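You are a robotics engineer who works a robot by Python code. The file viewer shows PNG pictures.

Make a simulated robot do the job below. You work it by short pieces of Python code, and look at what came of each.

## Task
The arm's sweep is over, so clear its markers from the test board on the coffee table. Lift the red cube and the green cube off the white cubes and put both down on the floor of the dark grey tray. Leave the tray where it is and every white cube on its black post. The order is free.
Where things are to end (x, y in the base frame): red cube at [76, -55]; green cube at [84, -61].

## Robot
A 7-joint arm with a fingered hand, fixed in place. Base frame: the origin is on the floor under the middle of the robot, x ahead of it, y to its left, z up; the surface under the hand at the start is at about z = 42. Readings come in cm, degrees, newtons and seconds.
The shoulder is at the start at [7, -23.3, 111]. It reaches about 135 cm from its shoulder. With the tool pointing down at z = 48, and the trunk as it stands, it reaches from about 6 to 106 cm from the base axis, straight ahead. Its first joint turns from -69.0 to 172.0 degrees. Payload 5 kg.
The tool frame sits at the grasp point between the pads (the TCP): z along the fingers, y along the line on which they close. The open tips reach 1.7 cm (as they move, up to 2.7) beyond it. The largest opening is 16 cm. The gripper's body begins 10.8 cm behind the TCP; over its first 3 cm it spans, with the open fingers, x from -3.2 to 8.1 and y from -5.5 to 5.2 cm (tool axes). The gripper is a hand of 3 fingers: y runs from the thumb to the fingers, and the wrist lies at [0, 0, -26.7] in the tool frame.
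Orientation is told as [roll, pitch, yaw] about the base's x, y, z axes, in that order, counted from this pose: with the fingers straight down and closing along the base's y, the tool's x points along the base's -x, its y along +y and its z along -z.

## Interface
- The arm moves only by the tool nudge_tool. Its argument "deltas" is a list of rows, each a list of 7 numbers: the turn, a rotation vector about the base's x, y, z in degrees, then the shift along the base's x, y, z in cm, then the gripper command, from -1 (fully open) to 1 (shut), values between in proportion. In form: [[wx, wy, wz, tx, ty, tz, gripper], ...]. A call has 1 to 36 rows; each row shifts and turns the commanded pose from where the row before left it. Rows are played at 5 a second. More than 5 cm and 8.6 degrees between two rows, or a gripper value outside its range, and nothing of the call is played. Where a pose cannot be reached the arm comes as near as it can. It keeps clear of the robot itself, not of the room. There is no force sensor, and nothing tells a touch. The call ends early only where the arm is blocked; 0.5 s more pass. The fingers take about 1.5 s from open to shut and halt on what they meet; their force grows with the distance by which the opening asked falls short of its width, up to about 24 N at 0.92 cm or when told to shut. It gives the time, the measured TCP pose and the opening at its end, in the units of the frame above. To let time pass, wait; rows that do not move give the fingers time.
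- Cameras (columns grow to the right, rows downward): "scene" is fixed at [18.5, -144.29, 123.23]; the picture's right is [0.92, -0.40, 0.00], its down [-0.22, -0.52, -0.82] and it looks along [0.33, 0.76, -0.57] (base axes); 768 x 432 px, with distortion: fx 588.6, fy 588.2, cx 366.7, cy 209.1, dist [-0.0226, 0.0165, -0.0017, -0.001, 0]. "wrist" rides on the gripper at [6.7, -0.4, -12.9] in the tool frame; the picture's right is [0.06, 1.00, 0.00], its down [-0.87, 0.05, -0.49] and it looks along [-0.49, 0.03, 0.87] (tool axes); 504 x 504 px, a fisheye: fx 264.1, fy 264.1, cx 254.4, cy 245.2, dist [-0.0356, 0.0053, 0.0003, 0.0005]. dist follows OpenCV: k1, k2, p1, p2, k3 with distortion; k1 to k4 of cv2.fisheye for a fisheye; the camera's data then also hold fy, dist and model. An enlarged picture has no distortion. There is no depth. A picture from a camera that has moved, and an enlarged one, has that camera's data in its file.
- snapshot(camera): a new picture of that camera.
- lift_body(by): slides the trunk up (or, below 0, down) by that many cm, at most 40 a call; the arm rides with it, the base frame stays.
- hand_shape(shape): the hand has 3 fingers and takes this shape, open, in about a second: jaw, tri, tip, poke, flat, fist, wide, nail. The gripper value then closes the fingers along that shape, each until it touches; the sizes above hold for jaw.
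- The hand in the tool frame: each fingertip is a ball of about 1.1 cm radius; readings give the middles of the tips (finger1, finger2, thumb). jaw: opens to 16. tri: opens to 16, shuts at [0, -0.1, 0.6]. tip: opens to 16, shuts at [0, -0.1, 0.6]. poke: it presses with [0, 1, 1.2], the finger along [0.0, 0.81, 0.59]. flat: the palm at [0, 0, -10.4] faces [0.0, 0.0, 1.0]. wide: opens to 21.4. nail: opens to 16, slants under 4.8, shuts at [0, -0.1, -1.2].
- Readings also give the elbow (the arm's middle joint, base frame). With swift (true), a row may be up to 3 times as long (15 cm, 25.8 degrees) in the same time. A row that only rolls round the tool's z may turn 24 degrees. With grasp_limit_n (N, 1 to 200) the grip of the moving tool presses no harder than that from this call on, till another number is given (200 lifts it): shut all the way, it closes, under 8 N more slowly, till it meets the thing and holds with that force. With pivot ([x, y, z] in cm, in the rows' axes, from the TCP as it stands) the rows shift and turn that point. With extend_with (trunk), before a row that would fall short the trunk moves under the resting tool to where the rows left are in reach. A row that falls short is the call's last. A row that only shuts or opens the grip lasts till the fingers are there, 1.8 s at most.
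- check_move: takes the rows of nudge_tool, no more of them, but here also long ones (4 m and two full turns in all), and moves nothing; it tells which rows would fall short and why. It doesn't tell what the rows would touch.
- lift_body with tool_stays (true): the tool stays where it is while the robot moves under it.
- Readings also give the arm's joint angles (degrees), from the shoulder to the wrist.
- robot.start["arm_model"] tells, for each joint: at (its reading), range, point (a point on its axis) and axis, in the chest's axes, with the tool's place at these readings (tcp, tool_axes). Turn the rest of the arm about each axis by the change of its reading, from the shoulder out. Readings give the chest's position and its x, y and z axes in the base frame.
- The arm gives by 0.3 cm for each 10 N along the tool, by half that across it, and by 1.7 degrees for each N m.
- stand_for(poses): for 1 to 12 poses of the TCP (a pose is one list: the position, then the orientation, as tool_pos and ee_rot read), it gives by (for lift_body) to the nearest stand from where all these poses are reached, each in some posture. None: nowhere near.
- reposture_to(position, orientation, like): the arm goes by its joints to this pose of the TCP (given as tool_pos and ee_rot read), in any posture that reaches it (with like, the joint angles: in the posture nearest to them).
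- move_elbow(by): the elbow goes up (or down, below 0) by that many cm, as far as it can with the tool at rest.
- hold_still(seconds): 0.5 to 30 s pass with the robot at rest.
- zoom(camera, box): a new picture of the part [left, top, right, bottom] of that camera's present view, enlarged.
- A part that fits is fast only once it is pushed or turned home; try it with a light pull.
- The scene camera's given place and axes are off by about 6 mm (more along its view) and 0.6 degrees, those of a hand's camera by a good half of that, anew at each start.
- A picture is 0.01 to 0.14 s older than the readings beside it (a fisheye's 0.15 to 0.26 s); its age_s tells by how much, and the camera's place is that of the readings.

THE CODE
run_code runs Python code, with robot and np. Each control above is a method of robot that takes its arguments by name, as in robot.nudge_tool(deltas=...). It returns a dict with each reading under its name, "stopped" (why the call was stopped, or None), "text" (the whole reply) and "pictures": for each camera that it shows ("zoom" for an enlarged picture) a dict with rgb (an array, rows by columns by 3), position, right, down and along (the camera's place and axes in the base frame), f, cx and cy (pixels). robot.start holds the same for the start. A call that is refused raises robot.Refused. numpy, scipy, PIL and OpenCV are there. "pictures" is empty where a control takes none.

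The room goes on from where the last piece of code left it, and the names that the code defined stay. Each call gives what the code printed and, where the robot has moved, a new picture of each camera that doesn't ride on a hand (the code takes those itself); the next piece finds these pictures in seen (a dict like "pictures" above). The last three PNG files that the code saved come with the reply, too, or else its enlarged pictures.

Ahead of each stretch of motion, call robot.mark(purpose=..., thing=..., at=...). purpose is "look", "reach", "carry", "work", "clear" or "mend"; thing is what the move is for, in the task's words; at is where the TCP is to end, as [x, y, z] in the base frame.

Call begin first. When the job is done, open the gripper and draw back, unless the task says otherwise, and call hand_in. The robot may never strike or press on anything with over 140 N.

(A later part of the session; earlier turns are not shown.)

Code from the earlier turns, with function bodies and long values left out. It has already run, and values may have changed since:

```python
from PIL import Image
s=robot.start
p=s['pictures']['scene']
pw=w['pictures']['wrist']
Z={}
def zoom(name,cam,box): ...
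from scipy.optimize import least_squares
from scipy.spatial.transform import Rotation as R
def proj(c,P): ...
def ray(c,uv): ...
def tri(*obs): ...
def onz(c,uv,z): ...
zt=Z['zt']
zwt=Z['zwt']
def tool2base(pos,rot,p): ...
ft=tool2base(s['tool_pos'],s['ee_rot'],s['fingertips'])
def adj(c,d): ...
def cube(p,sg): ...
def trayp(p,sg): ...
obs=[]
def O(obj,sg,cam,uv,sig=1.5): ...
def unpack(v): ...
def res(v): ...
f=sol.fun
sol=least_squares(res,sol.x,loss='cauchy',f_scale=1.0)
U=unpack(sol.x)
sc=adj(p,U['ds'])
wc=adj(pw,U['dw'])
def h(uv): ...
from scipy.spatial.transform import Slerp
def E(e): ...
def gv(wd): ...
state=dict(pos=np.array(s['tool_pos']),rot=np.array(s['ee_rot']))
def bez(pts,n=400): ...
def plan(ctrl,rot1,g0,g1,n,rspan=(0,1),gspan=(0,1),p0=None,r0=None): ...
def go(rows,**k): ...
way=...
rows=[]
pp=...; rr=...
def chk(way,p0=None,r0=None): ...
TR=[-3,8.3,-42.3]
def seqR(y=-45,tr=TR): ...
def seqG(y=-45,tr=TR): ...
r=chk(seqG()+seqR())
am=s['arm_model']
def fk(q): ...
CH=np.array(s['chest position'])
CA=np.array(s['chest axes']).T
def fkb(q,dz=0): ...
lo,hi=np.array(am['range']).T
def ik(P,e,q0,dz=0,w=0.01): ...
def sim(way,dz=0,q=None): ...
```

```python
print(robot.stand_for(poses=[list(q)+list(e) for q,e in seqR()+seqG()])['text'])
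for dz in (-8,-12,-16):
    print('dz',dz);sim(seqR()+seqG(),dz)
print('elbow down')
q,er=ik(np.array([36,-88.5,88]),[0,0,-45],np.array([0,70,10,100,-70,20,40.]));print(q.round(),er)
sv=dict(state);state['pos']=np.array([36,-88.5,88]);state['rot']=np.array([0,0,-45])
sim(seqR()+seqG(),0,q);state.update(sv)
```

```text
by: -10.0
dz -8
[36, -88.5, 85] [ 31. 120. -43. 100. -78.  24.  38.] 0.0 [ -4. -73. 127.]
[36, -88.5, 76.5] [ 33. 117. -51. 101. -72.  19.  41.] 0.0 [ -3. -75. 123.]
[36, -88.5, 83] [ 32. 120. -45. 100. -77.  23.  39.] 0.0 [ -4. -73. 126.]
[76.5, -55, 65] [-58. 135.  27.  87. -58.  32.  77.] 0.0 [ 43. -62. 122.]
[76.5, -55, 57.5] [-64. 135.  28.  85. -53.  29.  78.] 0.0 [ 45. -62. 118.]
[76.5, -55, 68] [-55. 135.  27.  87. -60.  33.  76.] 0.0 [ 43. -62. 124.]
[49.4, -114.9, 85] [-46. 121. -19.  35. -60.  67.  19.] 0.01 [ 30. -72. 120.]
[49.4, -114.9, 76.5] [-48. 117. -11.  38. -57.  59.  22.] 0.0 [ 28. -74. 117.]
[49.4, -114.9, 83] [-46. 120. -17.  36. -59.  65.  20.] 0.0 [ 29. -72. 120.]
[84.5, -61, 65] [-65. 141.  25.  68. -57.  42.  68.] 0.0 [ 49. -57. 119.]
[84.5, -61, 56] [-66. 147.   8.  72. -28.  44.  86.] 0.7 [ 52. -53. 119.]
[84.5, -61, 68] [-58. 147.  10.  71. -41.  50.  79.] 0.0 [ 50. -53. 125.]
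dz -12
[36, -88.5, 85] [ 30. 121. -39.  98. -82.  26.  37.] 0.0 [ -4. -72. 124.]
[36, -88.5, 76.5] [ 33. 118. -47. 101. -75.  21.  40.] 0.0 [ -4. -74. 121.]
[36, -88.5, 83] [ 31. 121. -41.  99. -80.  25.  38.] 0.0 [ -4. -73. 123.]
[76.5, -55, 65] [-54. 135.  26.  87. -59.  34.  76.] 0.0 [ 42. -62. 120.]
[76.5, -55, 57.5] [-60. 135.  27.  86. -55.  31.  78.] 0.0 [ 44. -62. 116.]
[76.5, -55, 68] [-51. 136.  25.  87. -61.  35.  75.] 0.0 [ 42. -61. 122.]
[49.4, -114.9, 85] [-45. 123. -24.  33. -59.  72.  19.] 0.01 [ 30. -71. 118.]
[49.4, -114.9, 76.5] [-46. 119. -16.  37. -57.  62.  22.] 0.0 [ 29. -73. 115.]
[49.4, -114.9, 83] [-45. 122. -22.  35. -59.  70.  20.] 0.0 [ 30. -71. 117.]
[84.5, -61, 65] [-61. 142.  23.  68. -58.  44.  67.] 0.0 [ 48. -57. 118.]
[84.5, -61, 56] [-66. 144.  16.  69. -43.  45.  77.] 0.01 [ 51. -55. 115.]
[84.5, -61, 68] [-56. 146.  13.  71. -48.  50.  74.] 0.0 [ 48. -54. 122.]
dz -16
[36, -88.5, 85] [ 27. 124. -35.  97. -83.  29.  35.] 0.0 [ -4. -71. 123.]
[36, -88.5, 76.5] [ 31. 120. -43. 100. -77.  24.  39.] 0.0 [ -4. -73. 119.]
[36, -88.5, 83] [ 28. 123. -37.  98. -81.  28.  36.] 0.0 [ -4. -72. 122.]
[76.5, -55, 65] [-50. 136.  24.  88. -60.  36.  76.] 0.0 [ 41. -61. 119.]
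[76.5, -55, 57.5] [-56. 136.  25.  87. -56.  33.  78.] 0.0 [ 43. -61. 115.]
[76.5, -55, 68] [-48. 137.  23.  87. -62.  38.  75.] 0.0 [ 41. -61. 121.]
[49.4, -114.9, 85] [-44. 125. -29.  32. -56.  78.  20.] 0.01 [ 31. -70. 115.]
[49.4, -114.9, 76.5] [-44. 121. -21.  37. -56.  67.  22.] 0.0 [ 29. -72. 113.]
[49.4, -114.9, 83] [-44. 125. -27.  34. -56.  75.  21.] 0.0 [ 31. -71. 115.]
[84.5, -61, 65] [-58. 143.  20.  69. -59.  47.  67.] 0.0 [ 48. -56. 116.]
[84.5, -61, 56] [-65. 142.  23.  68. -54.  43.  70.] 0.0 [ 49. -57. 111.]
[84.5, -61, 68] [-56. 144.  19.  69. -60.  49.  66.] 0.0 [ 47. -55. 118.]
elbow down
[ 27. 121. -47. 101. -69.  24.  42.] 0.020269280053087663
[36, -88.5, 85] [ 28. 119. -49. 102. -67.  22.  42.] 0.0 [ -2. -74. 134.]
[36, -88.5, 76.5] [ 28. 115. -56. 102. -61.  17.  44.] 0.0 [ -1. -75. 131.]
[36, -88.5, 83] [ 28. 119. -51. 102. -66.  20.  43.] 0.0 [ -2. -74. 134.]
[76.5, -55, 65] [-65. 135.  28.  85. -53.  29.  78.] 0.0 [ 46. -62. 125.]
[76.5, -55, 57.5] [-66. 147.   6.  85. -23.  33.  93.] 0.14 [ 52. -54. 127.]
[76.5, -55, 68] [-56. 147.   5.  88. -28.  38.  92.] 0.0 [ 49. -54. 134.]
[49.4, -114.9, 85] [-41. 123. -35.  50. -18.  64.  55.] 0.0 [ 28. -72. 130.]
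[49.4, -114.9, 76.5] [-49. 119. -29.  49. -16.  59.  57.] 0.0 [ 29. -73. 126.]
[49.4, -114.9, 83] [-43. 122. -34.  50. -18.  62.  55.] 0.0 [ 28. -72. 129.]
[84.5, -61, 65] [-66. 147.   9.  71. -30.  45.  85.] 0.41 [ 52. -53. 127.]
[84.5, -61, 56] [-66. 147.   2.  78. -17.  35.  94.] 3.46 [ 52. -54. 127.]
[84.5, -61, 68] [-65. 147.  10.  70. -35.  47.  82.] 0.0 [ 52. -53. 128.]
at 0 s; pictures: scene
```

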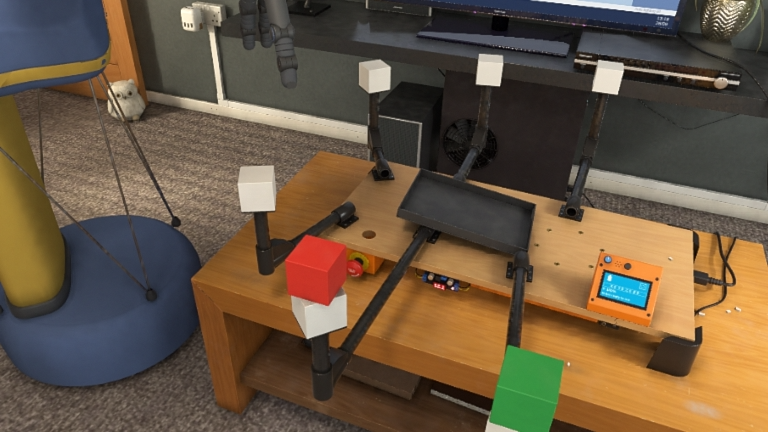

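```python
robot.mark(purpose='reach',thing='red cube',at=[36.0,-88.5,76.5])
rows,P=plan([[37.5,-78,92],[36,-88.5,91],[36,-88.5,84.5]],[0,0,-45],-1,gv(10.5),13,rspan=(0,0.9),gspan=(0.1,0.9))
r=go(rows)
def wsnap(name,scale=2):
    c=robot.snapshot(camera='wrist')['pictures']['wrist'];Z[name]=c
    Image.fromarray(c['rgb']).resize((504*scale,504*scale),Image.LANCZOS).save(name+'.png');return c
c=wsnap('w1')
uv=proj(c,[cube(U['r'],(a,b,1)) for a in(-1,1) for b in (-1,1)]);print(uv)
m=uv.mean(0);zoom('zw_r','wrist',[int(m[0]-70),int(m[1]-60),int(m[0]+70),int(m[1]+80)])
```

```text
max step 4.07 5.77
time_s: 3.8
tool_pos: [36.03, -88.25, 84.48]
ee_rot: [-0.1, -0.1, -44.9]
grip_width: 10.24
shape: jaw
fingertips: [[1.54, 6.17, 0.6], [-1.51, 6.27, 0.57], [-0.02, -6.38, 0.48]]
joint angles: [25.9, 120.8, -48.9, 103.3, -64.9, 21.8, 43.9]
elbow: [-2.46, -73.29, 135.76]
joints allow a turn about the tool's z of: [130.0, -240.0]
trunk travel left (down, up): [-50.0, 44.0]
chest position: [0.13, -0.81, 110.97]
chest axes: [[1.0, 0.0, -0.001], [0.0, 1.0, 0.0066], [0.001, -0.0066, 1.0]]
stopped None
[[219.26720968 160.71245519]
 [295.07551925 165.60066832]
 [218.20558762 228.71798323]
 [286.79744273 232.70657982]]
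zw_r (504, 504, 3) {'position': array([ 30.92, -83.98,  97.42]), 'right': array([ 0.661 ,  0.7504, -0.0015]), 'down': array([ 0.6539, -0.575 ,  0.4918]), 'along': array([ 0.3682, -0.326 , -0.8708]), 'f': 864.2, 'cx': 253.3, 'cy': 396.3, 'age_s': 0.202}
at 4 s; pictures: scene, w1.png, zw_r.png
```

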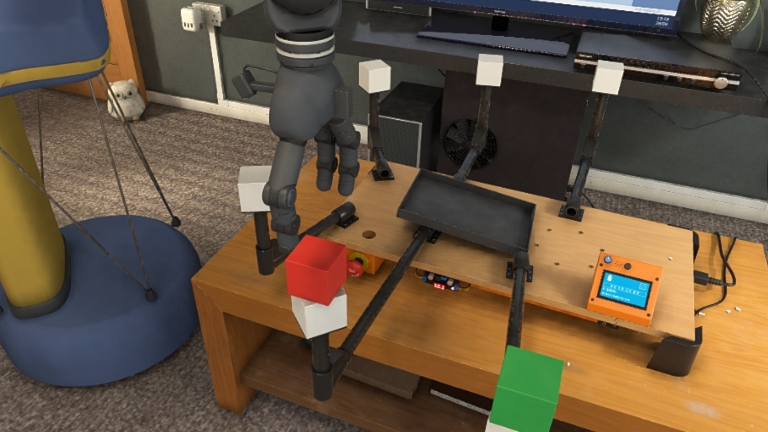

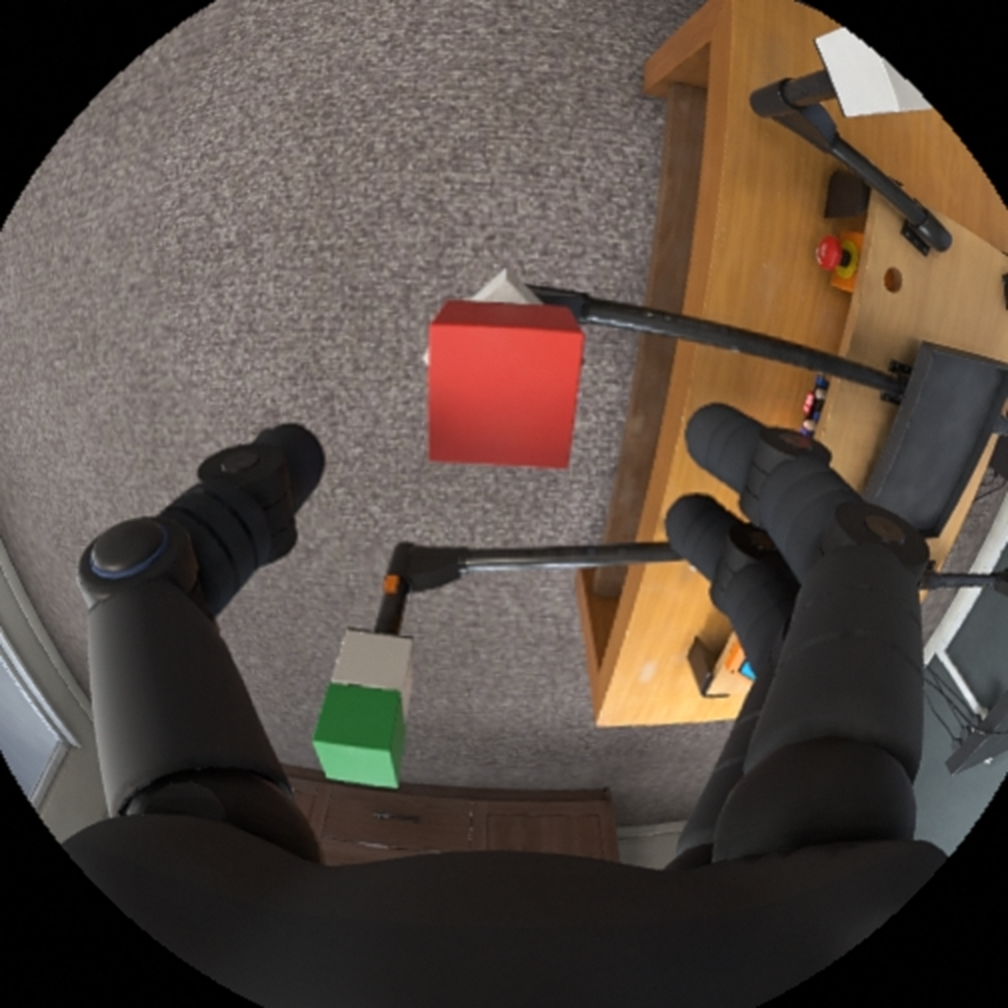

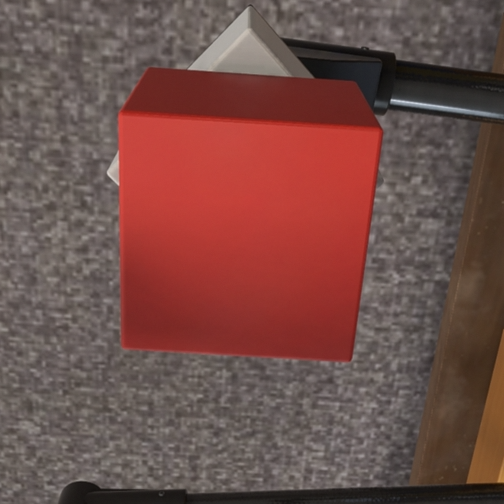

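```python
def adjc(c,d):
    B=np.c_[c['right'],c['down'],c['along']]
    return adj(c,np.r_[B@d[:3],B@d[3:6]])
obs=[o for o in obs if not(o[0]=='t' and o[1]==(-1,-1,0) and o[2]=='zwt')]
for sg,uv in [((-1,-1,1),(118,113)),((-1,1,1),(383,128)),((1,1,1),(352,361)),((1,-1,1),(121,348)),((-1,-1,-1),(147,68)),((-1,1,-1),(357,81))]: O('r',sg,'zw_r',uv)
Z['zw1']=Z['w1']
for sg,uv in [((-1,-1,1),(314,740)),((-1,1,1),(393,749)),((1,1,1),(398,787)),((1,-1,1),(326,778)),((-1,-1,-1),(329,684)),((-1,1,-1),(399,688))]: O('g',sg,'zw1',h(uv),1)
def cam(n,u=None):
    u=U if u is None else u
    return adjc(Z[n],u['dw']) if n.startswith('zw') or n.startswith('w') else adj(Z[n],u['ds'])
def res(v):
    u=unpack(v);out=[];cs={n:cam(n,u) for n in set(o[2] for o in obs)}
    for obj,sg,cn,uv,sig in obs:
        if obj in 'rgw': P=cube(u[obj],sg)
        elif obj=='t': P=trayp(u['t'],sg)
        elif obj=='i': P=np.r_[u['i'][2*sg:2*sg+2],u['i'][8]]
        else: P=ft[sg]
        out+=list((proj(cs[cn],P)[0]-uv)/sig)
    out+=list(u['ds']/np.array([.5,.5,.5,.45,.45,.45]))+list(u['dw']/np.array([.25,.25,.25,.3,.3,.3]))
    return np.array(out)
def refit():
    global sol,U
    sol=least_squares(res,sol.x,loss='soft_l1');U=unpack(sol.x)
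    for k in U: print(k,U[k].round(2))
    f=res(sol.x)
    for i,o in enumerate(obs):
        if np.abs(f[2*i:2*i+2]).max()>1.8: print(o,f[2*i:2*i+2].round(1))
refit()
c=cam('zw_r')
top=[onz(c,uv,U['r'][2]+2.88) for uv in [(118,113),(383,128),(352,361),(121,348)]];print(np.round(top,2),np.mean(top,0))
ft1=tool2base(r['tool_pos'],r['ee_rot'],r['fingertips']);print(proj(cam('w1'),ft1)*2+.5)
```

```text
ds [-0.18  0.15  0.87 -0.05 -0.68  0.15]
dw [ 0.2  -0.25 -0.06 -0.19 -0.02  0.01]
r [ 35.92 -88.46  75.09 -44.99   5.81]
g [  49.25 -114.96   75.14  -44.9     5.78]
w [ 35.71 -57.16  69.23 -18.22   5.8 ]
t [ 80.   -58.07  54.68  -3.11   8.37 -42.34  26.85  18.84   2.05]
i [ 94.78 -66.98 100.5  -70.29  89.09 -76.83  94.77 -80.13  50.3 ]
[[ 31.86 -88.51  77.97]
 [ 35.93 -84.38  77.97]
 [ 40.   -88.44  77.97]
 [ 35.9  -92.55  77.97]] [ 35.92017471 -88.46785825  77.96874603]
[[721.47986855 434.06424966]
 [702.03104709 522.01714836]
 [296.3788683  459.94540284]]
at 4 s; pictures: none, as the robot has not moved
```

```python
rows,P=plan([[35.95,-88.43,82],[35.95,-88.43,76.1]],[0,0,-45],gv(10.5),gv(8.5),6,gspan=(0.2,1))
rows+=[[0,0,0,0,0,0,1.0]]
r=go(rows,grasp_limit_n=12)
c=wsnap('w2')
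zoom('zr2','scene',[250,195,390,350])
```

```text
max step 2.02 0.04
time_s: 7.1
tool_pos: [35.81, -88.56, 76.15]
ee_rot: [-0.1, 0.3, -45.4]
grip_width: 5.34
shape: jaw
fingertips: [[1.44, 3.6, 0.57], [-1.53, 3.7, 0.61], [0.01, -3.87, 0.47]]
joint angles: [26.1, 116.2, -54.6, 102.9, -59.9, 16.9, 45.2]
elbow: [-0.57, -75.16, 131.53]
joints allow a turn about the tool's z of: [130.0, -250.0]
trunk travel left (down, up): [-50.0, 44.0]
chest position: [0.14, -0.84, 110.97]
chest axes: [[1.0, 0.0, -0.0012], [0.0, 1.0, 0.0069], [0.0012, -0.0069, 1.0]]
stopped None
zr2 (435, 768, 3) {'position': array([  18.5 , -144.29,  123.23]), 'right': array([ 0.9178, -0.3971,  0.    ]), 'down': array([-0.2247, -0.5193, -0.8245]), 'along': array([ 0.3274,  0.7567, -0.5659]), 'f': 1646.5, 'cx': 514.8, 'cy': 39.4, 'age_s': 0.035}
at 7 s; pictures: scene, w2.png, zr2.png
```

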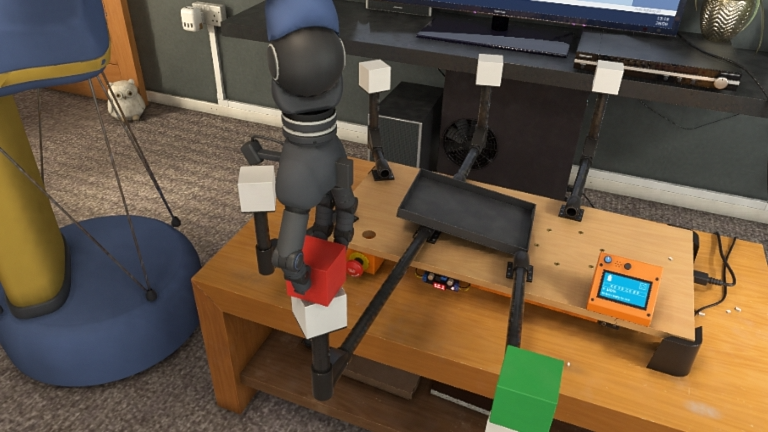

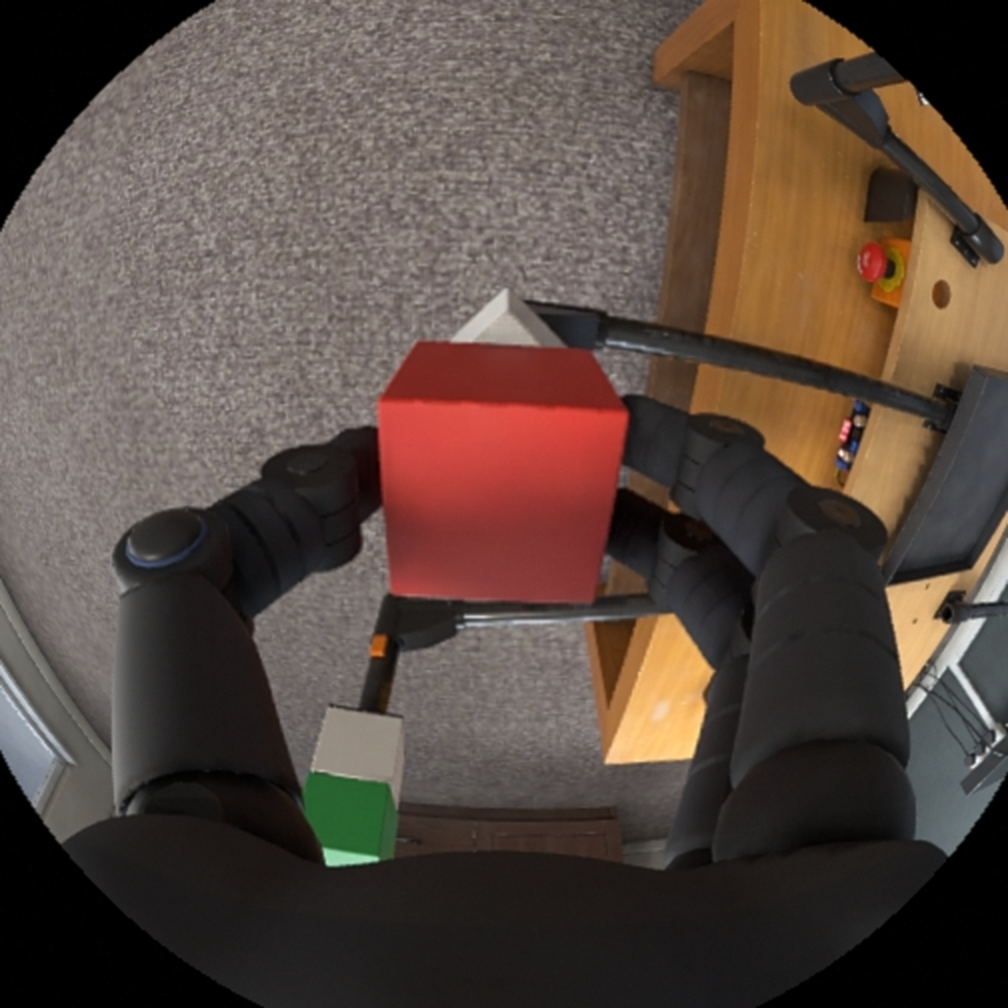

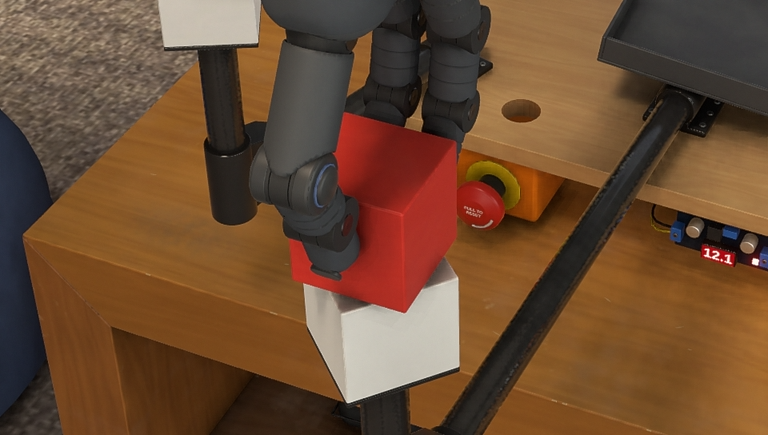

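```python
def toolR(e): return E(e).as_matrix()@np.diag([-1,1,-1])
red_in_tool=toolR(state['rot']).T@(U['r'][:3]-state['pos']);print(red_in_tool)
def place_pose(xy,in_tool,floor=-1.8,a=5.78):
    t=U['t'];n=E(t[3:6]).as_matrix()[:,2]
    p0=t[:3]+n*(floor+a/2)
    z=p0[2]-(n[0]*(xy[0]-p0[0])+n[1]*(xy[1]-p0[1]))/n[2]
    return np.r_[xy,z]-toolR(t[3:6])@in_tool,t[3:6].copy(),n
Pp,Ep,N=place_pose([76,-55],red_in_tool);print(Pp,Ep,N)
hov=Pp+N*6+[0,0,14]
robot.mark(purpose='carry',thing='red cube',at=[float(x) for x in Pp.round(1)])
p0=state['pos']
rows,P=plan([p0+[0,0,7],p0+[0,0,8],[55,-72,83],hov],Ep,1,1,20,rspan=(0.12,0.95))
print(P[:7].round(1))
ck=robot.check_move(deltas=rows)['text'];print(ck)
if ck.startswith('every'):
    r=go(rows)
    if r['stopped'] is None and r['grip_width']>5:
        r=robot.lift_body(by=-14);print(r['text'])
        state['pos']=np.array(r['tool_pos']);state['rot']=np.array(r['ee_rot'])
    c=wsnap('w3')
    zoom('zt4','scene',[370,120,560,280])
```

```text
[-0.01079686  0.14829587  1.06095478]
[ 76.04598167 -55.16448096  57.60894272] [ -3.10515421   8.37390384 -42.34011468] [ 0.1439718  -0.05790455  0.98788622]
max step 4.29 0.83
[[ 35.8 -88.6  76.2]
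 [ 35.8 -88.6  76.6]
 [ 35.8 -88.5  77.8]
 [ 36.1 -88.3  79.6]
 [ 37.2 -87.3  81.4]
 [ 39.4 -85.5  82.3]
 [ 42.  -83.3  82.7]]
every row is in reach
fingertips at the last pose, as now bent (base frame): [[78.2, -51.8, 77.0], [80.5, -53.7, 76.6], [74.3, -58.4, 77.3]]
time_s: 12.4
tool_pos: [77.01, -55.49, 77.5]
ee_rot: [-3.0, 8.3, -42.3]
grip_width: 5.29
shape: jaw
fingertips: [[1.44, 3.6, 0.57], [-1.55, 3.62, 0.6], [0.01, -3.87, 0.47]]
joint angles: [-52.1, 136.9, 22.9, 87.5, -57.3, 35.3, 77.1]
elbow: [42.22, -60.61, 134.61]
joints allow a turn about the tool's z of: [100.0, -260.0]
trunk travel left (down, up): [-50.0, 44.0]
chest position: [0.51, -0.69, 110.9]
chest axes: [[1.0, 0.0002, -0.0045], [-0.0002, 1.0, 0.0052], [0.0045, -0.0052, 1.0]]
stopped None
time_s: 14.4
tool_pos: [76.93, -55.49, 63.57]
ee_rot: [-2.9, 8.2, -42.2]
grip_width: 5.29
shape: jaw
fingertips: [[1.44, 3.6, 0.57], [-1.55, 3.62, 0.6], [0.01, -3.87, 0.47]]
joint angles: [-52.2, 136.6, 23.4, 87.4, -57.8, 35.1, 76.7]
elbow: [41.98, -60.85, 120.21]
trunk travel left (down, up): [-36.0, 58.0]
chest position: [0.43, -0.63, 97.08]
chest axes: [[1.0, 0.0001, -0.0048], [0.0, 1.0, 0.0056], [0.0048, -0.0056, 1.0]]
zt4 (435, 768, 3) {'position': array([  18.5 , -144.29,  123.23]), 'right': array([ 0.9178, -0.3971,  0.    ]), 'down': array([-0.2247, -0.5193, -0.8245]), 'along': array([ 0.3274,  0.7567, -0.5659]), 'f': 1594.2, 'cx': 116.5, 'cy': 241.8, 'age_s': 0.042}
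at 14 s; pictures: scene, w3.png, zt4.png
```

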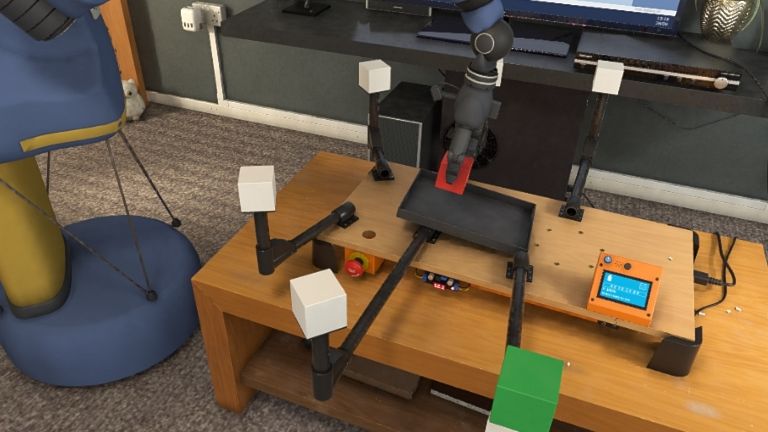

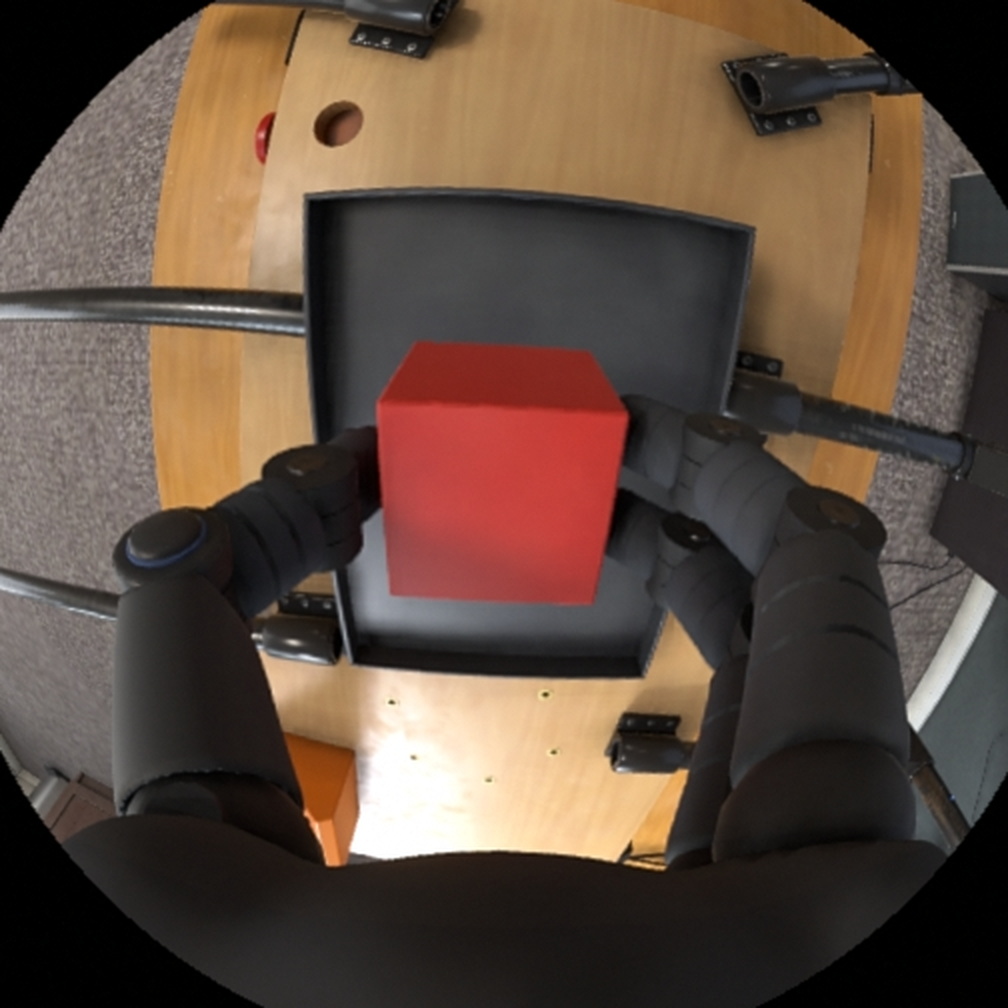

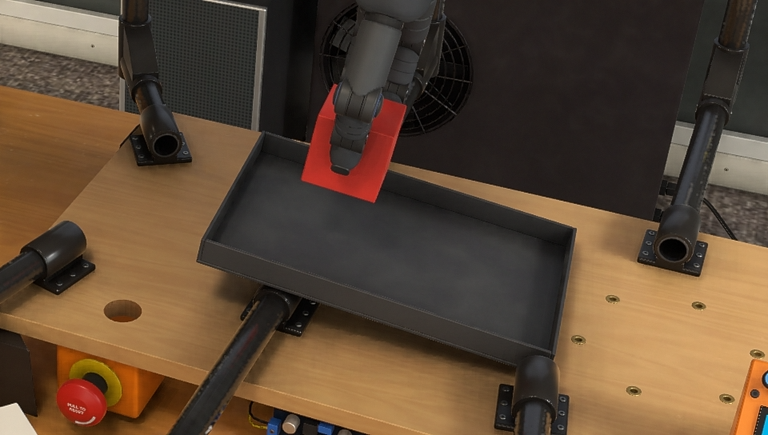

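```python
zoom('zwa','wrist',[135,80,195,140])
zoom('zwb','wrist',[335,95,395,155])
zoom('zwd','wrist',[160,280,345,400])
```

```text
zwa (504, 504, 3) {'position': array([ 73.64, -52.23,  77.26]), 'right': array([ 0.619 ,  0.7843, -0.0428]), 'down': array([ 0.7422, -0.5661,  0.3587]), 'along': array([ 0.2571, -0.2537, -0.9325]), 'f': 1321.6, 'cx': 801.9, 'cy': 1075.3, 'age_s': 0.176}
zwb (504, 504, 3) {'position': array([ 73.64, -52.23,  77.26]), 'right': array([ 0.619 ,  0.7843, -0.0428]), 'down': array([ 0.7422, -0.5661,  0.3587]), 'along': array([ 0.2571, -0.2537, -0.9325]), 'f': 1348.4, 'cx': -441.4, 'cy': 1003.7, 'age_s': 0.176}
zwd (504, 504, 3) {'position': array([ 73.64, -52.23,  77.26]), 'right': array([ 0.619 ,  0.7843, -0.0428]), 'down': array([ 0.7422, -0.5661,  0.3587]), 'along': array([ 0.2571, -0.2537, -0.9325]), 'f': 590.7, 'cx': 257.6, 'cy': 1.3, 'age_s': 0.176}
at 14 s; pictures: zwa.png, zwb.png, zwd.png
```

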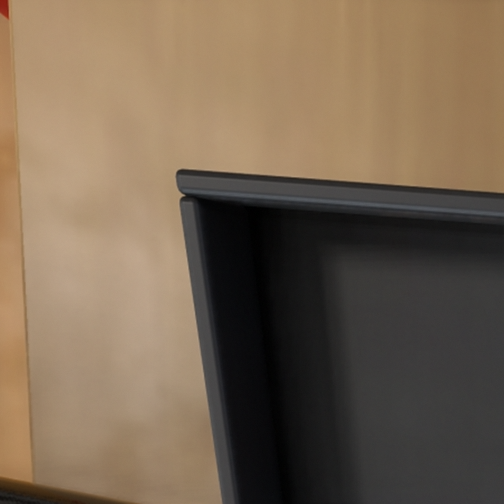

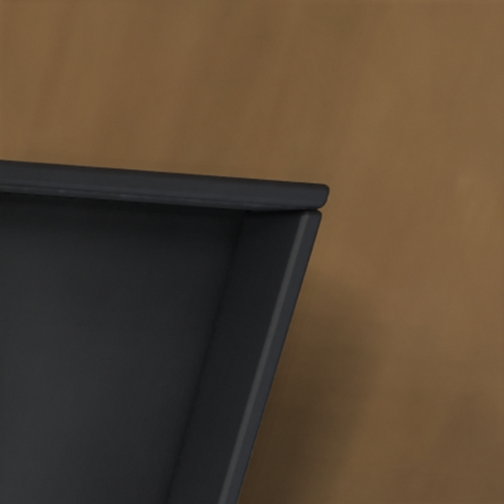

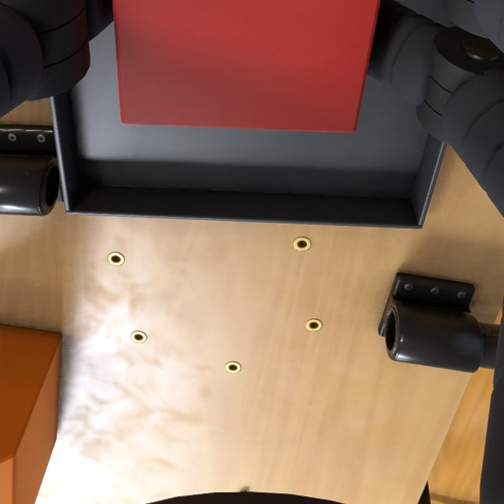

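```python
O('t',(-1,-1,0),'zwa',(177,170),2.5);O('t',(-1,1,0),'zwb',(329,185),2.5);O('t',(1,-1,0),'zwd',(66,213),1.2);O('t',(1,1,0),'zwd',(423,227),1.2)
for i,uv in enumerate([(302,243.5),(314,325),(116,258.5),(139,337)]): O('i',i,'zwd',uv,1)
refit()
t=U['t'];Rt=E(t[3:6]).as_matrix()
for n,uv,sg in [('zwa',(256,208),(-1,-1)),('zwb',(243,212),(-1,1)),('zwd',(79,188),(1,-1)),('zwd',(410,200),(1,1)),('zt',(209,65),(-1,1)),('zt',(645,200),(1,1))]:
    f=lambda d: proj(cam(n),t[:3]+Rt@np.array([sg[0]*(t[6]/2-.3),sg[1]*(t[7]/2-.3),-d[0]]))[0]-uv
    o=least_squares(f,[1.8]);print(n,o.x,o.fun)
print(place_pose([76,-55],red_in_tool))
# check held cube in the scene picture
cc=state['pos']+toolR(state['rot'])@red_in_tool
Rc=E(state['rot']).as_matrix()
print(proj(cam('zt4'),[cc+Rc@(np.array(sg)*2.87) for sg in[(-1,-1,-1),(1,-1,-1),(1,1,1),(-1,1,1)]]))
```

```text
ds [-0.16  0.06  1.23 -0.16 -0.33  0.04]
dw [ 0.01 -0.11 -0.19  0.15  0.21  0.11]
r [ 35.82 -88.52  75.13 -45.     5.84]
g [  49.2  -115.05   75.    -45.02    5.81]
w [ 35.6  -57.22  69.21 -18.29   5.82]
t [ 80.02 -58.08  54.24  -3.32   8.65 -42.32  26.94  19.     2.02]
i [ 94.88 -66.99 100.59 -70.32  89.16 -76.85  94.86 -80.18  49.66]
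('r', (1, 1, 1), 'zr', array([479.,  72.]), 1.5) [ 0.3 -1.9]
('r', (-1, 1, -1), 'zw_r', array([357.,  81.]), 1.5) [-2.1  1.2]
zwa [2.03385123] [ 0.17400731 -0.81881504]
zwb [1.78143439] [-0.05100993 -1.55890316]
zwd [1.48941242] [-0.71362578 -0.23578639]
zwd [1.53668831] [ 1.23244731 -0.36761587]
zt [1.92908289] [-4.16902238 -1.06846084]
zt [1.73849276] [2.63145117 1.04263714]
(array([ 76.05259952, -55.16492811,  57.19238414]), array([ -3.32319302,   8.65056384, -42.31563438]), array([ 0.15005667, -0.05822206,  0.98696159]))
[[301.22931227 172.17755316]
 [373.99311113 194.65697775]
 [406.45275396  96.87248992]
 [334.27744698  75.4788491 ]]
at 14 s; pictures: none, as the robot has not moved
```

```python
zoom('zh','scene',[425,140,485,200])
```

```text
zh (435, 768, 3) {'position': array([  18.5 , -144.29,  123.23]), 'right': array([ 0.9178, -0.3971,  0.    ]), 'down': array([-0.2247, -0.5193, -0.8245]), 'along': array([ 0.3274,  0.7567, -0.5659]), 'f': 4265.4, 'cx': -256.9, 'cy': 501.0, 'age_s': 0.042}
at 14 s; pictures: zh.png
```

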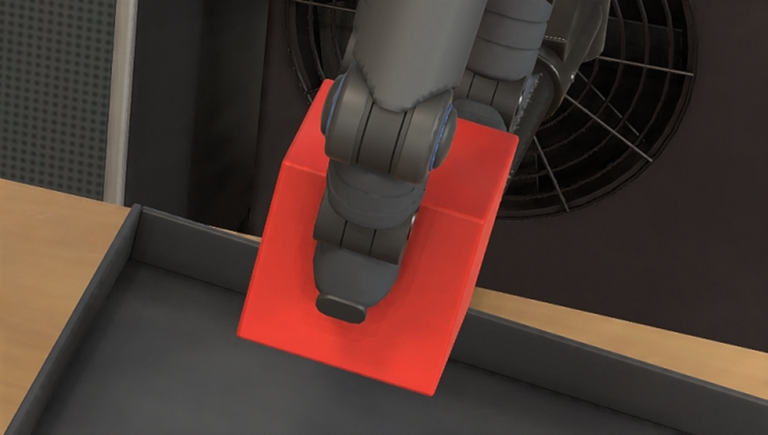

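```python
Z['zw3']=Z['w3'];Z['zw2']=Z['w2']
for sg,uv in [((-1,-1,1),(378,401)),((-1,1,1),(628,410)),((1,1,1),(595,603)),((1,-1,1),(390,595)),((-1,-1,-1),(417,342)),((-1,1,-1),(589,351))]: O('h',sg,'zw3',h(uv),0.8)
O('h',(1,-1,1),'zwd',(121,123));O('h',(1,1,1),'zwd',(357,131))
for sg,uv in [((-1,-1,-1),(236,335)),((1,-1,-1),(433,396)),((1,1,1),(519,136)),((-1,1,1),(325,78)),((-1,-1,1),(282,161)),((1,-1,1),(484,221))]: O('h',sg,'zh',uv,2)
shot={'zwr2':0,'zwg3':0,'zwc':0,'zwt':0,'zw_r':1,'zw1':1,'zw3':2,'zwa':2,'zwb':2,'zwd':2}
NS=3
def unpack2(v):
    u=unpack(v);u['h']=v[45:51];u['s']=v[51:].reshape(-1,6);return u
def cam2(n,u):
    c=cam(n,u)
    return adj(c,u['s'][shot[n]]) if n in shot else c
def cube6(p,a,sg): return p[:3]+E(p[3:6]).as_matrix()@(np.array(sg)*(a/2-0.04))
def res2(v):
    u=unpack2(v);out=[];cs={n:cam2(n,u) for n in set(o[2] for o in obs)}
    for obj,sg,cn,uv,sig in obs:
        if obj in 'rgw': P=cube(u[obj],sg)
        elif obj=='h': P=cube6(u['h'],u['r'][4],sg)
        elif obj=='t': P=trayp(u['t'],sg)
        elif obj=='i': P=np.r_[u['i'][2*sg:2*sg+2],u['i'][8]]
        else:
            c0=Z['zwt']['position'];P=c0+u['s'][0][:3]+R.from_rotvec(np.radians(u['s'][0][3:])).apply(ft[sg]-c0)
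        out+=list((proj(cs[cn],P)[0]-uv)/sig)
    out+=list(u['ds']/np.array([.5,.5,.5,.45,.45,.45]))+list(u['dw']/np.array([.25,.25,.25,.3,.3,.3]))+list((u['s']/np.array([.15,.15,.15,.15,.15,.15])).ravel())
    out+=[(u['r'][4]-u['g'][4])/.02,(u['r'][4]-u['w'][4])/.03,(u['r'][2]-u['g'][2])/.1]
    return np.array(out)
s2=least_squares(res2,np.r_[sol.x,cc,state['rot'],np.zeros(6*NS)],loss='soft_l1');V=unpack2(s2.x)
for k in V: print(k,V[k].round(2))
f=res2(s2.x);print(np.sqrt(np.mean(f**2)))
def gaps(v):
    u=unpack2(v);t=u['t'];Rt=E(t[3:6]).as_matrix()
    return np.array([(Rt.T@(cube6(u['h'],u['r'][4]+.08,(a,b,-1))-t[:3]))[2] for a in(-1,1) for b in(-1,1)])
print('cube bottom over rim plane',gaps(s2.x),cc)
Cv=np.linalg.inv(s2.jac.T@s2.jac);J=np.array([(gaps(s2.x+1e-4*np.eye(len(s2.x))[i]).mean()-gaps(s2.x).mean())/1e-4 for i in range(len(s2.x))]);print('sd',np.sqrt(J@Cv@J))
t=V['t'];Rt=E(t[3:6]).as_matrix()
for n,uv,sg in [('zwa',(256,208),(-1,-1)),('zwb',(243,212),(-1,1)),('zwd',(79,188),(1,-1)),('zwd',(410,200),(1,1)),('zt',(209,65),(-1,1)),('zh',(131,260),(-1,1)),('zt',(645,200),(1,1))]:
    f=lambda d: proj(cam2(n,V),t[:3]+Rt@np.array([sg[0]*(t[6]/2-.3),sg[1]*(t[7]/2-.3),-d[0]]))[0]-uv
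    o=least_squares(f,[1.8]);print(n,o.x,o.fun)
```

```text
ds [-0.19 -0.19  0.81  0.05 -0.63  0.12]
dw [ 0.08 -0.23 -0.11 -0.26  0.14  0.09]
r [ 35.95 -88.56  74.96 -45.02   5.84]
g [  49.32 -115.14   74.93  -44.97    5.82]
w [ 35.75 -57.17  69.15 -18.26   5.83]
t [ 80.14 -58.09  54.49  -2.96   8.37 -42.32  26.86  18.82   1.99]
i [ 95.   -66.97 100.73 -70.3   89.29 -76.84  94.98 -80.17  50.03]
h [ 76.78 -55.78  62.41  -3.33   7.7  -42.04]
s [[ 0.07  0.01 -0.   -0.01  0.13 -0.03]
 [ 0.04 -0.03 -0.19 -0.03 -0.02  0.01]
 [-0.1   0.04  0.1  -0.04 -0.33 -0.02]]
0.692741109520879
cube bottom over rim plane [4.26825701 4.22636903 4.33844388 4.2965559 ] [ 76.88859674 -55.32498948  62.51227103]
sd 0.06444001283259146
zwa [2.03870123] [ 0.27042967 -1.4341118 ]
zwb [1.86347142] [-0.03428365 -2.15213812]
zwd [1.45471319] [0.29800304 0.09840528]
zwd [1.56090544] [ 0.08748197 -0.02517515]
zt [1.80537469] [-3.58638914 -0.90569346]
zh [1.69856005] [-0.51272322 -0.12948117]
zt [1.66050094] [2.78074529 1.08998302]
at 14 s; pictures: none, as the robot has not moved
```

```python
N=E(V['t'][3:6]).as_matrix()[:,2]
lat=np.array([0.1,0.3,0]);lat[2]=-(N[:2]@lat[:2])/N[2]
tgt=state['pos']-N*5.92+lat;print(tgt)
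robot.mark(purpose='carry',thing='red cube',at=[float(x) for x in tgt.round(1)])
rows,P=plan([tgt+N*3,tgt],[-2.7,8.6,-42.3],1,1,8)
r=go(rows)
c=wsnap('w4')
zoom('zt5','scene',[380,160,550,270])
zoom('zh2','scene',[415,165,475,225])
```

```text
[ 76.18765921 -54.83653106  57.7246324 ]
max step 1.09 0.09
time_s: 16.5
tool_pos: [76.28, -54.97, 57.7]
ee_rot: [-2.6, 8.5, -42.0]
grip_width: 5.29
shape: jaw
fingertips: [[1.44, 3.6, 0.57], [-1.55, 3.62, 0.6], [0.01, -3.87, 0.47]]
joint angles: [-56.8, 135.5, 24.4, 88.1, -54.1, 31.8, 78.7]
elbow: [43.31, -61.68, 117.15]
joints allow a turn about the tool's z of: [100.0, -260.0]
trunk travel left (down, up): [-36.0, 58.0]
chest position: [0.56, -0.47, 97.31]
chest axes: [[1.0, 0.0, -0.0045], [0.0, 1.0, 0.0052], [0.0045, -0.0052, 1.0]]
stopped None
zt5 (435, 768, 3) {'position': array([  18.5 , -144.29,  123.23]), 'right': array([ 0.9178, -0.3971,  0.    ]), 'down': array([-0.2247, -0.5193, -0.8245]), 'along': array([ 0.3274,  0.7567, -0.5659]), 'f': 2320.0, 'cx': -4.9, 'cy': 193.7, 'age_s': 0.039}
zh2 (435, 768, 3) {'position': array([  18.5 , -144.29,  123.23]), 'right': array([ 0.9178, -0.3971,  0.    ]), 'down': array([-0.2247, -0.5193, -0.8245]), 'along': array([ 0.3274,  0.7567, -0.5659]), 'f': 4259.4, 'cx': -183.3, 'cy': 319.3, 'age_s': 0.039}
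at 16 s; pictures: scene, w4.png, zt5.png, zh2.png
```

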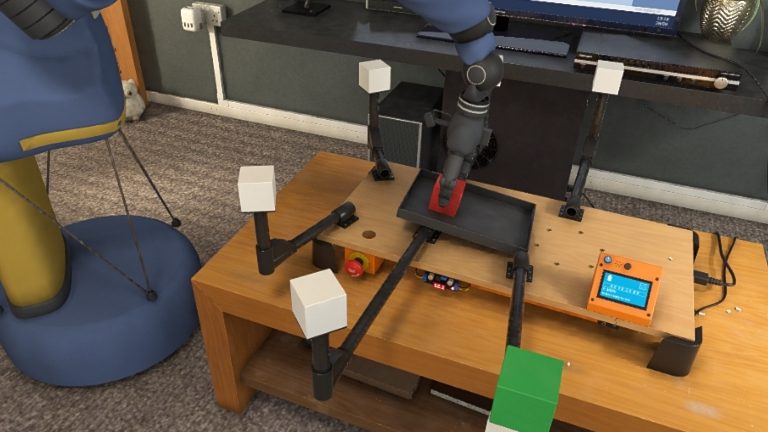

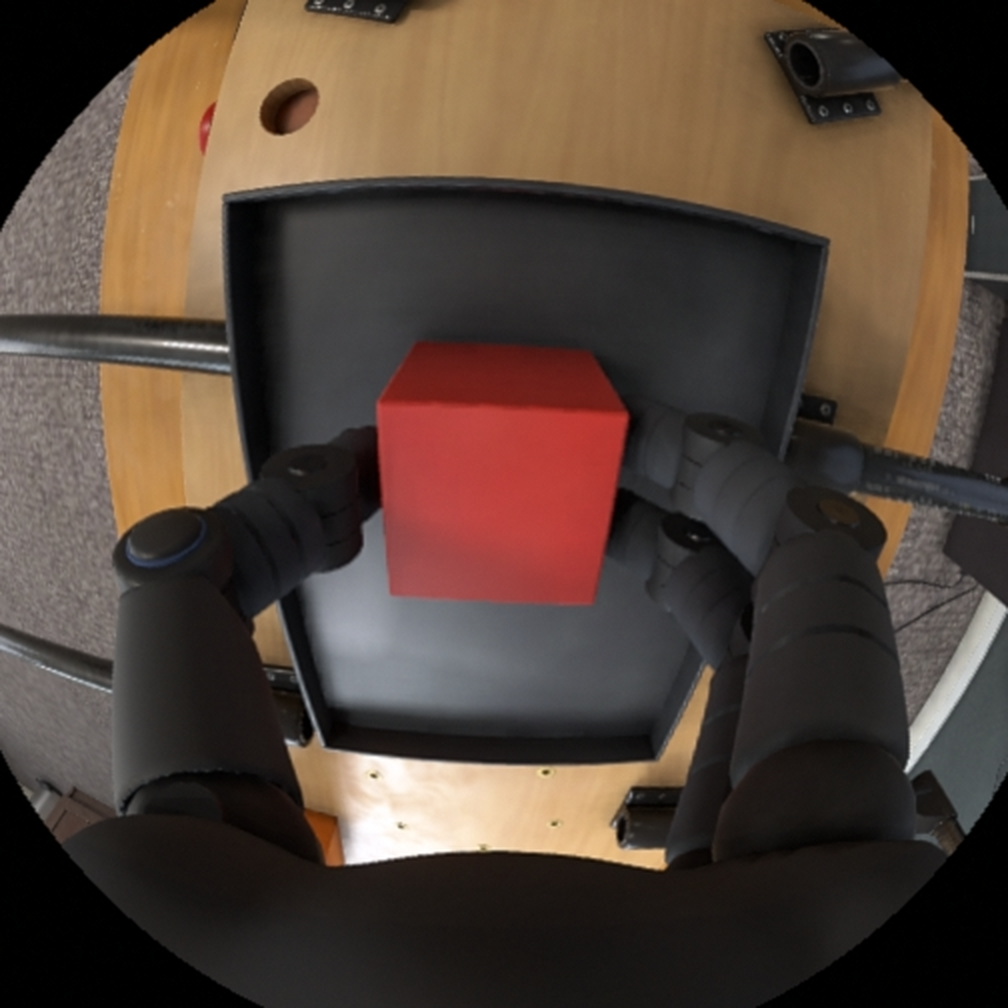

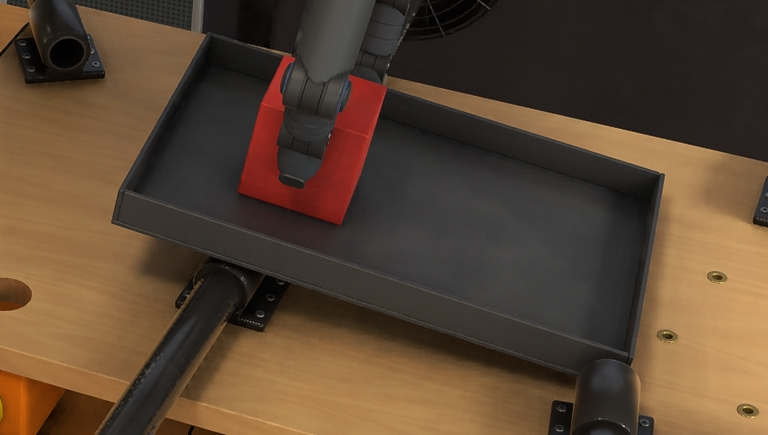

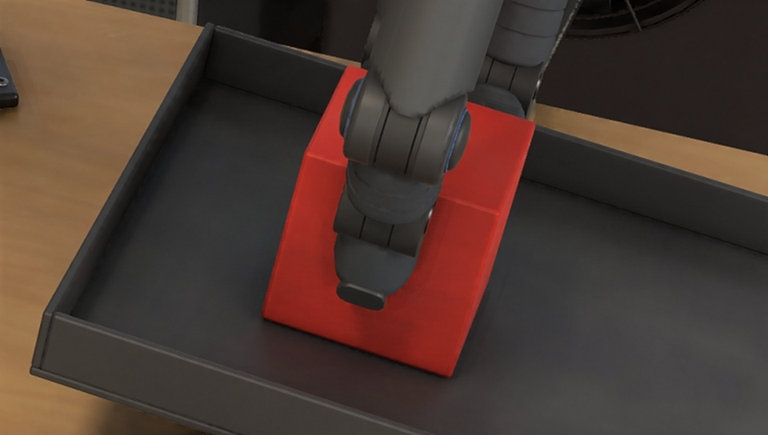

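```python
red_place=(state['pos'].copy(),state['rot'].copy())
up=state['pos']+N*6
robot.mark(purpose='clear',thing='red cube',at=[float(x) for x in up.round(1)])
rows,P=plan([up],state['rot'],gv(9),gv(10),4)
r=go([[0,0,0,0,0,0,gv(9)]]+rows)
G=np.array([49.28,-115.08,75.0])
p0=state['pos']
rows,P=plan([p0+[0,-2,13],[58,-95,90],[G[0],G[1],88.5],[G[0],G[1],84]],[0,0,-45],gv(10),gv(10.5),23,rspan=(0.05,0.9))
print(P[-9:].round(1))
ck=robot.check_move(deltas=rows)['text'];print(ck)
if ck.startswith('every') and r['stopped'] is None:
    robot.mark(purpose='reach',thing='green cube',at=[49.3,-115.1,76.1])
    r=go(rows)
    c=wsnap('w5')
    uv=proj(c,[cube(V['g'],(a,b,1)) for a in(-1,1) for b in (-1,1)])
    m=uv.mean(0);zoom('zw_g','wrist',[int(m[0]-70),int(m[1]-60),int(m[0]+70),int(m[1]+80)])
    zoom('zt6','scene',[380,160,550,270])
```

```text
max step 2.06 0.0
time_s: 19.0
tool_pos: [77.04, -55.18, 63.71]
ee_rot: [-2.6, 8.6, -42.1]
grip_width: 9.89
shape: jaw
fingertips: [[1.53, 6.01, 0.71], [-1.42, 6.08, 0.63], [-0.02, -6.06, 0.54]]
joint angles: [-52.3, 136.5, 23.4, 87.5, -57.3, 35.3, 77.0]
elbow: [41.99, -60.98, 119.96]
joints allow a turn about the tool's z of: [100.0, -260.0]
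trunk travel left (down, up): [-36.0, 58.0]
chest position: [0.55, -0.46, 97.31]
chest axes: [[1.0, 0.0, -0.0044], [0.0, 1.0, 0.0051], [0.0044, -0.0051, 1.0]]
stopped None
max step 4.82 0.73
[[  57.5  -97.3   85.9]
 [  55.7 -101.1   86.4]
 [  54.  -104.6   86.7]
 [  52.6 -107.8   86.7]
 [  51.3 -110.6   86.5]
 [  50.3 -112.8   86. ]
 [  49.6 -114.3   85.3]
 [  49.3 -115.    84.4]
 [  49.3 -115.1   84. ]]
every row is in reach
fingertips at the last pose, as now bent (base frame): [[52.5, -109.8, 83.3], [54.6, -111.9, 83.3], [45.0, -119.4, 83.5]]
time_s: 24.7
tool_pos: [49.15, -115.14, 84.0]
ee_rot: [-0.2, 0.1, -45.1]
grip_width: 10.41
shape: jaw
fingertips: [[1.48, 6.2, 0.71], [-1.49, 6.18, 0.74], [0.01, -6.36, 0.5]]
joint angles: [-41.9, 124.6, -26.2, 35.1, -58.5, 72.3, 19.7]
elbow: [29.99, -70.53, 117.34]
joints allow a turn about the tool's z of: [170.0, -310.0]
trunk travel left (down, up): [-36.0, 58.0]
chest position: [0.3, -0.76, 96.92]
chest axes: [[1.0, 0.0, -0.0029], [0.0, 1.0, 0.0073], [0.0029, -0.0073, 1.0]]
stopped None
zw_g (504, 504, 3) {'position': array([  44.25, -110.54,   96.93]), 'right': array([ 0.6635,  0.7481, -0.002 ]), 'down': array([ 0.6533, -0.5782,  0.4888]), 'along': array([ 0.3645, -0.3256, -0.8724]), 'f': 868.0, 'cx': 257.1, 'cy': 385.7, 'age_s': 0.199}
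zt6 (435, 768, 3) {'position': array([  18.5 , -144.29,  123.23]), 'right': array([ 0.9178, -0.3971,  0.    ]), 'down': array([-0.2247, -0.5193, -0.8245]), 'along': array([ 0.3274,  0.7567, -0.5659]), 'f': 2320.0, 'cx': -4.9, 'cy': 193.7, 'age_s': 0.032}
at 25 s; pictures: scene, w5.png, zw_g.png, zt6.png
```

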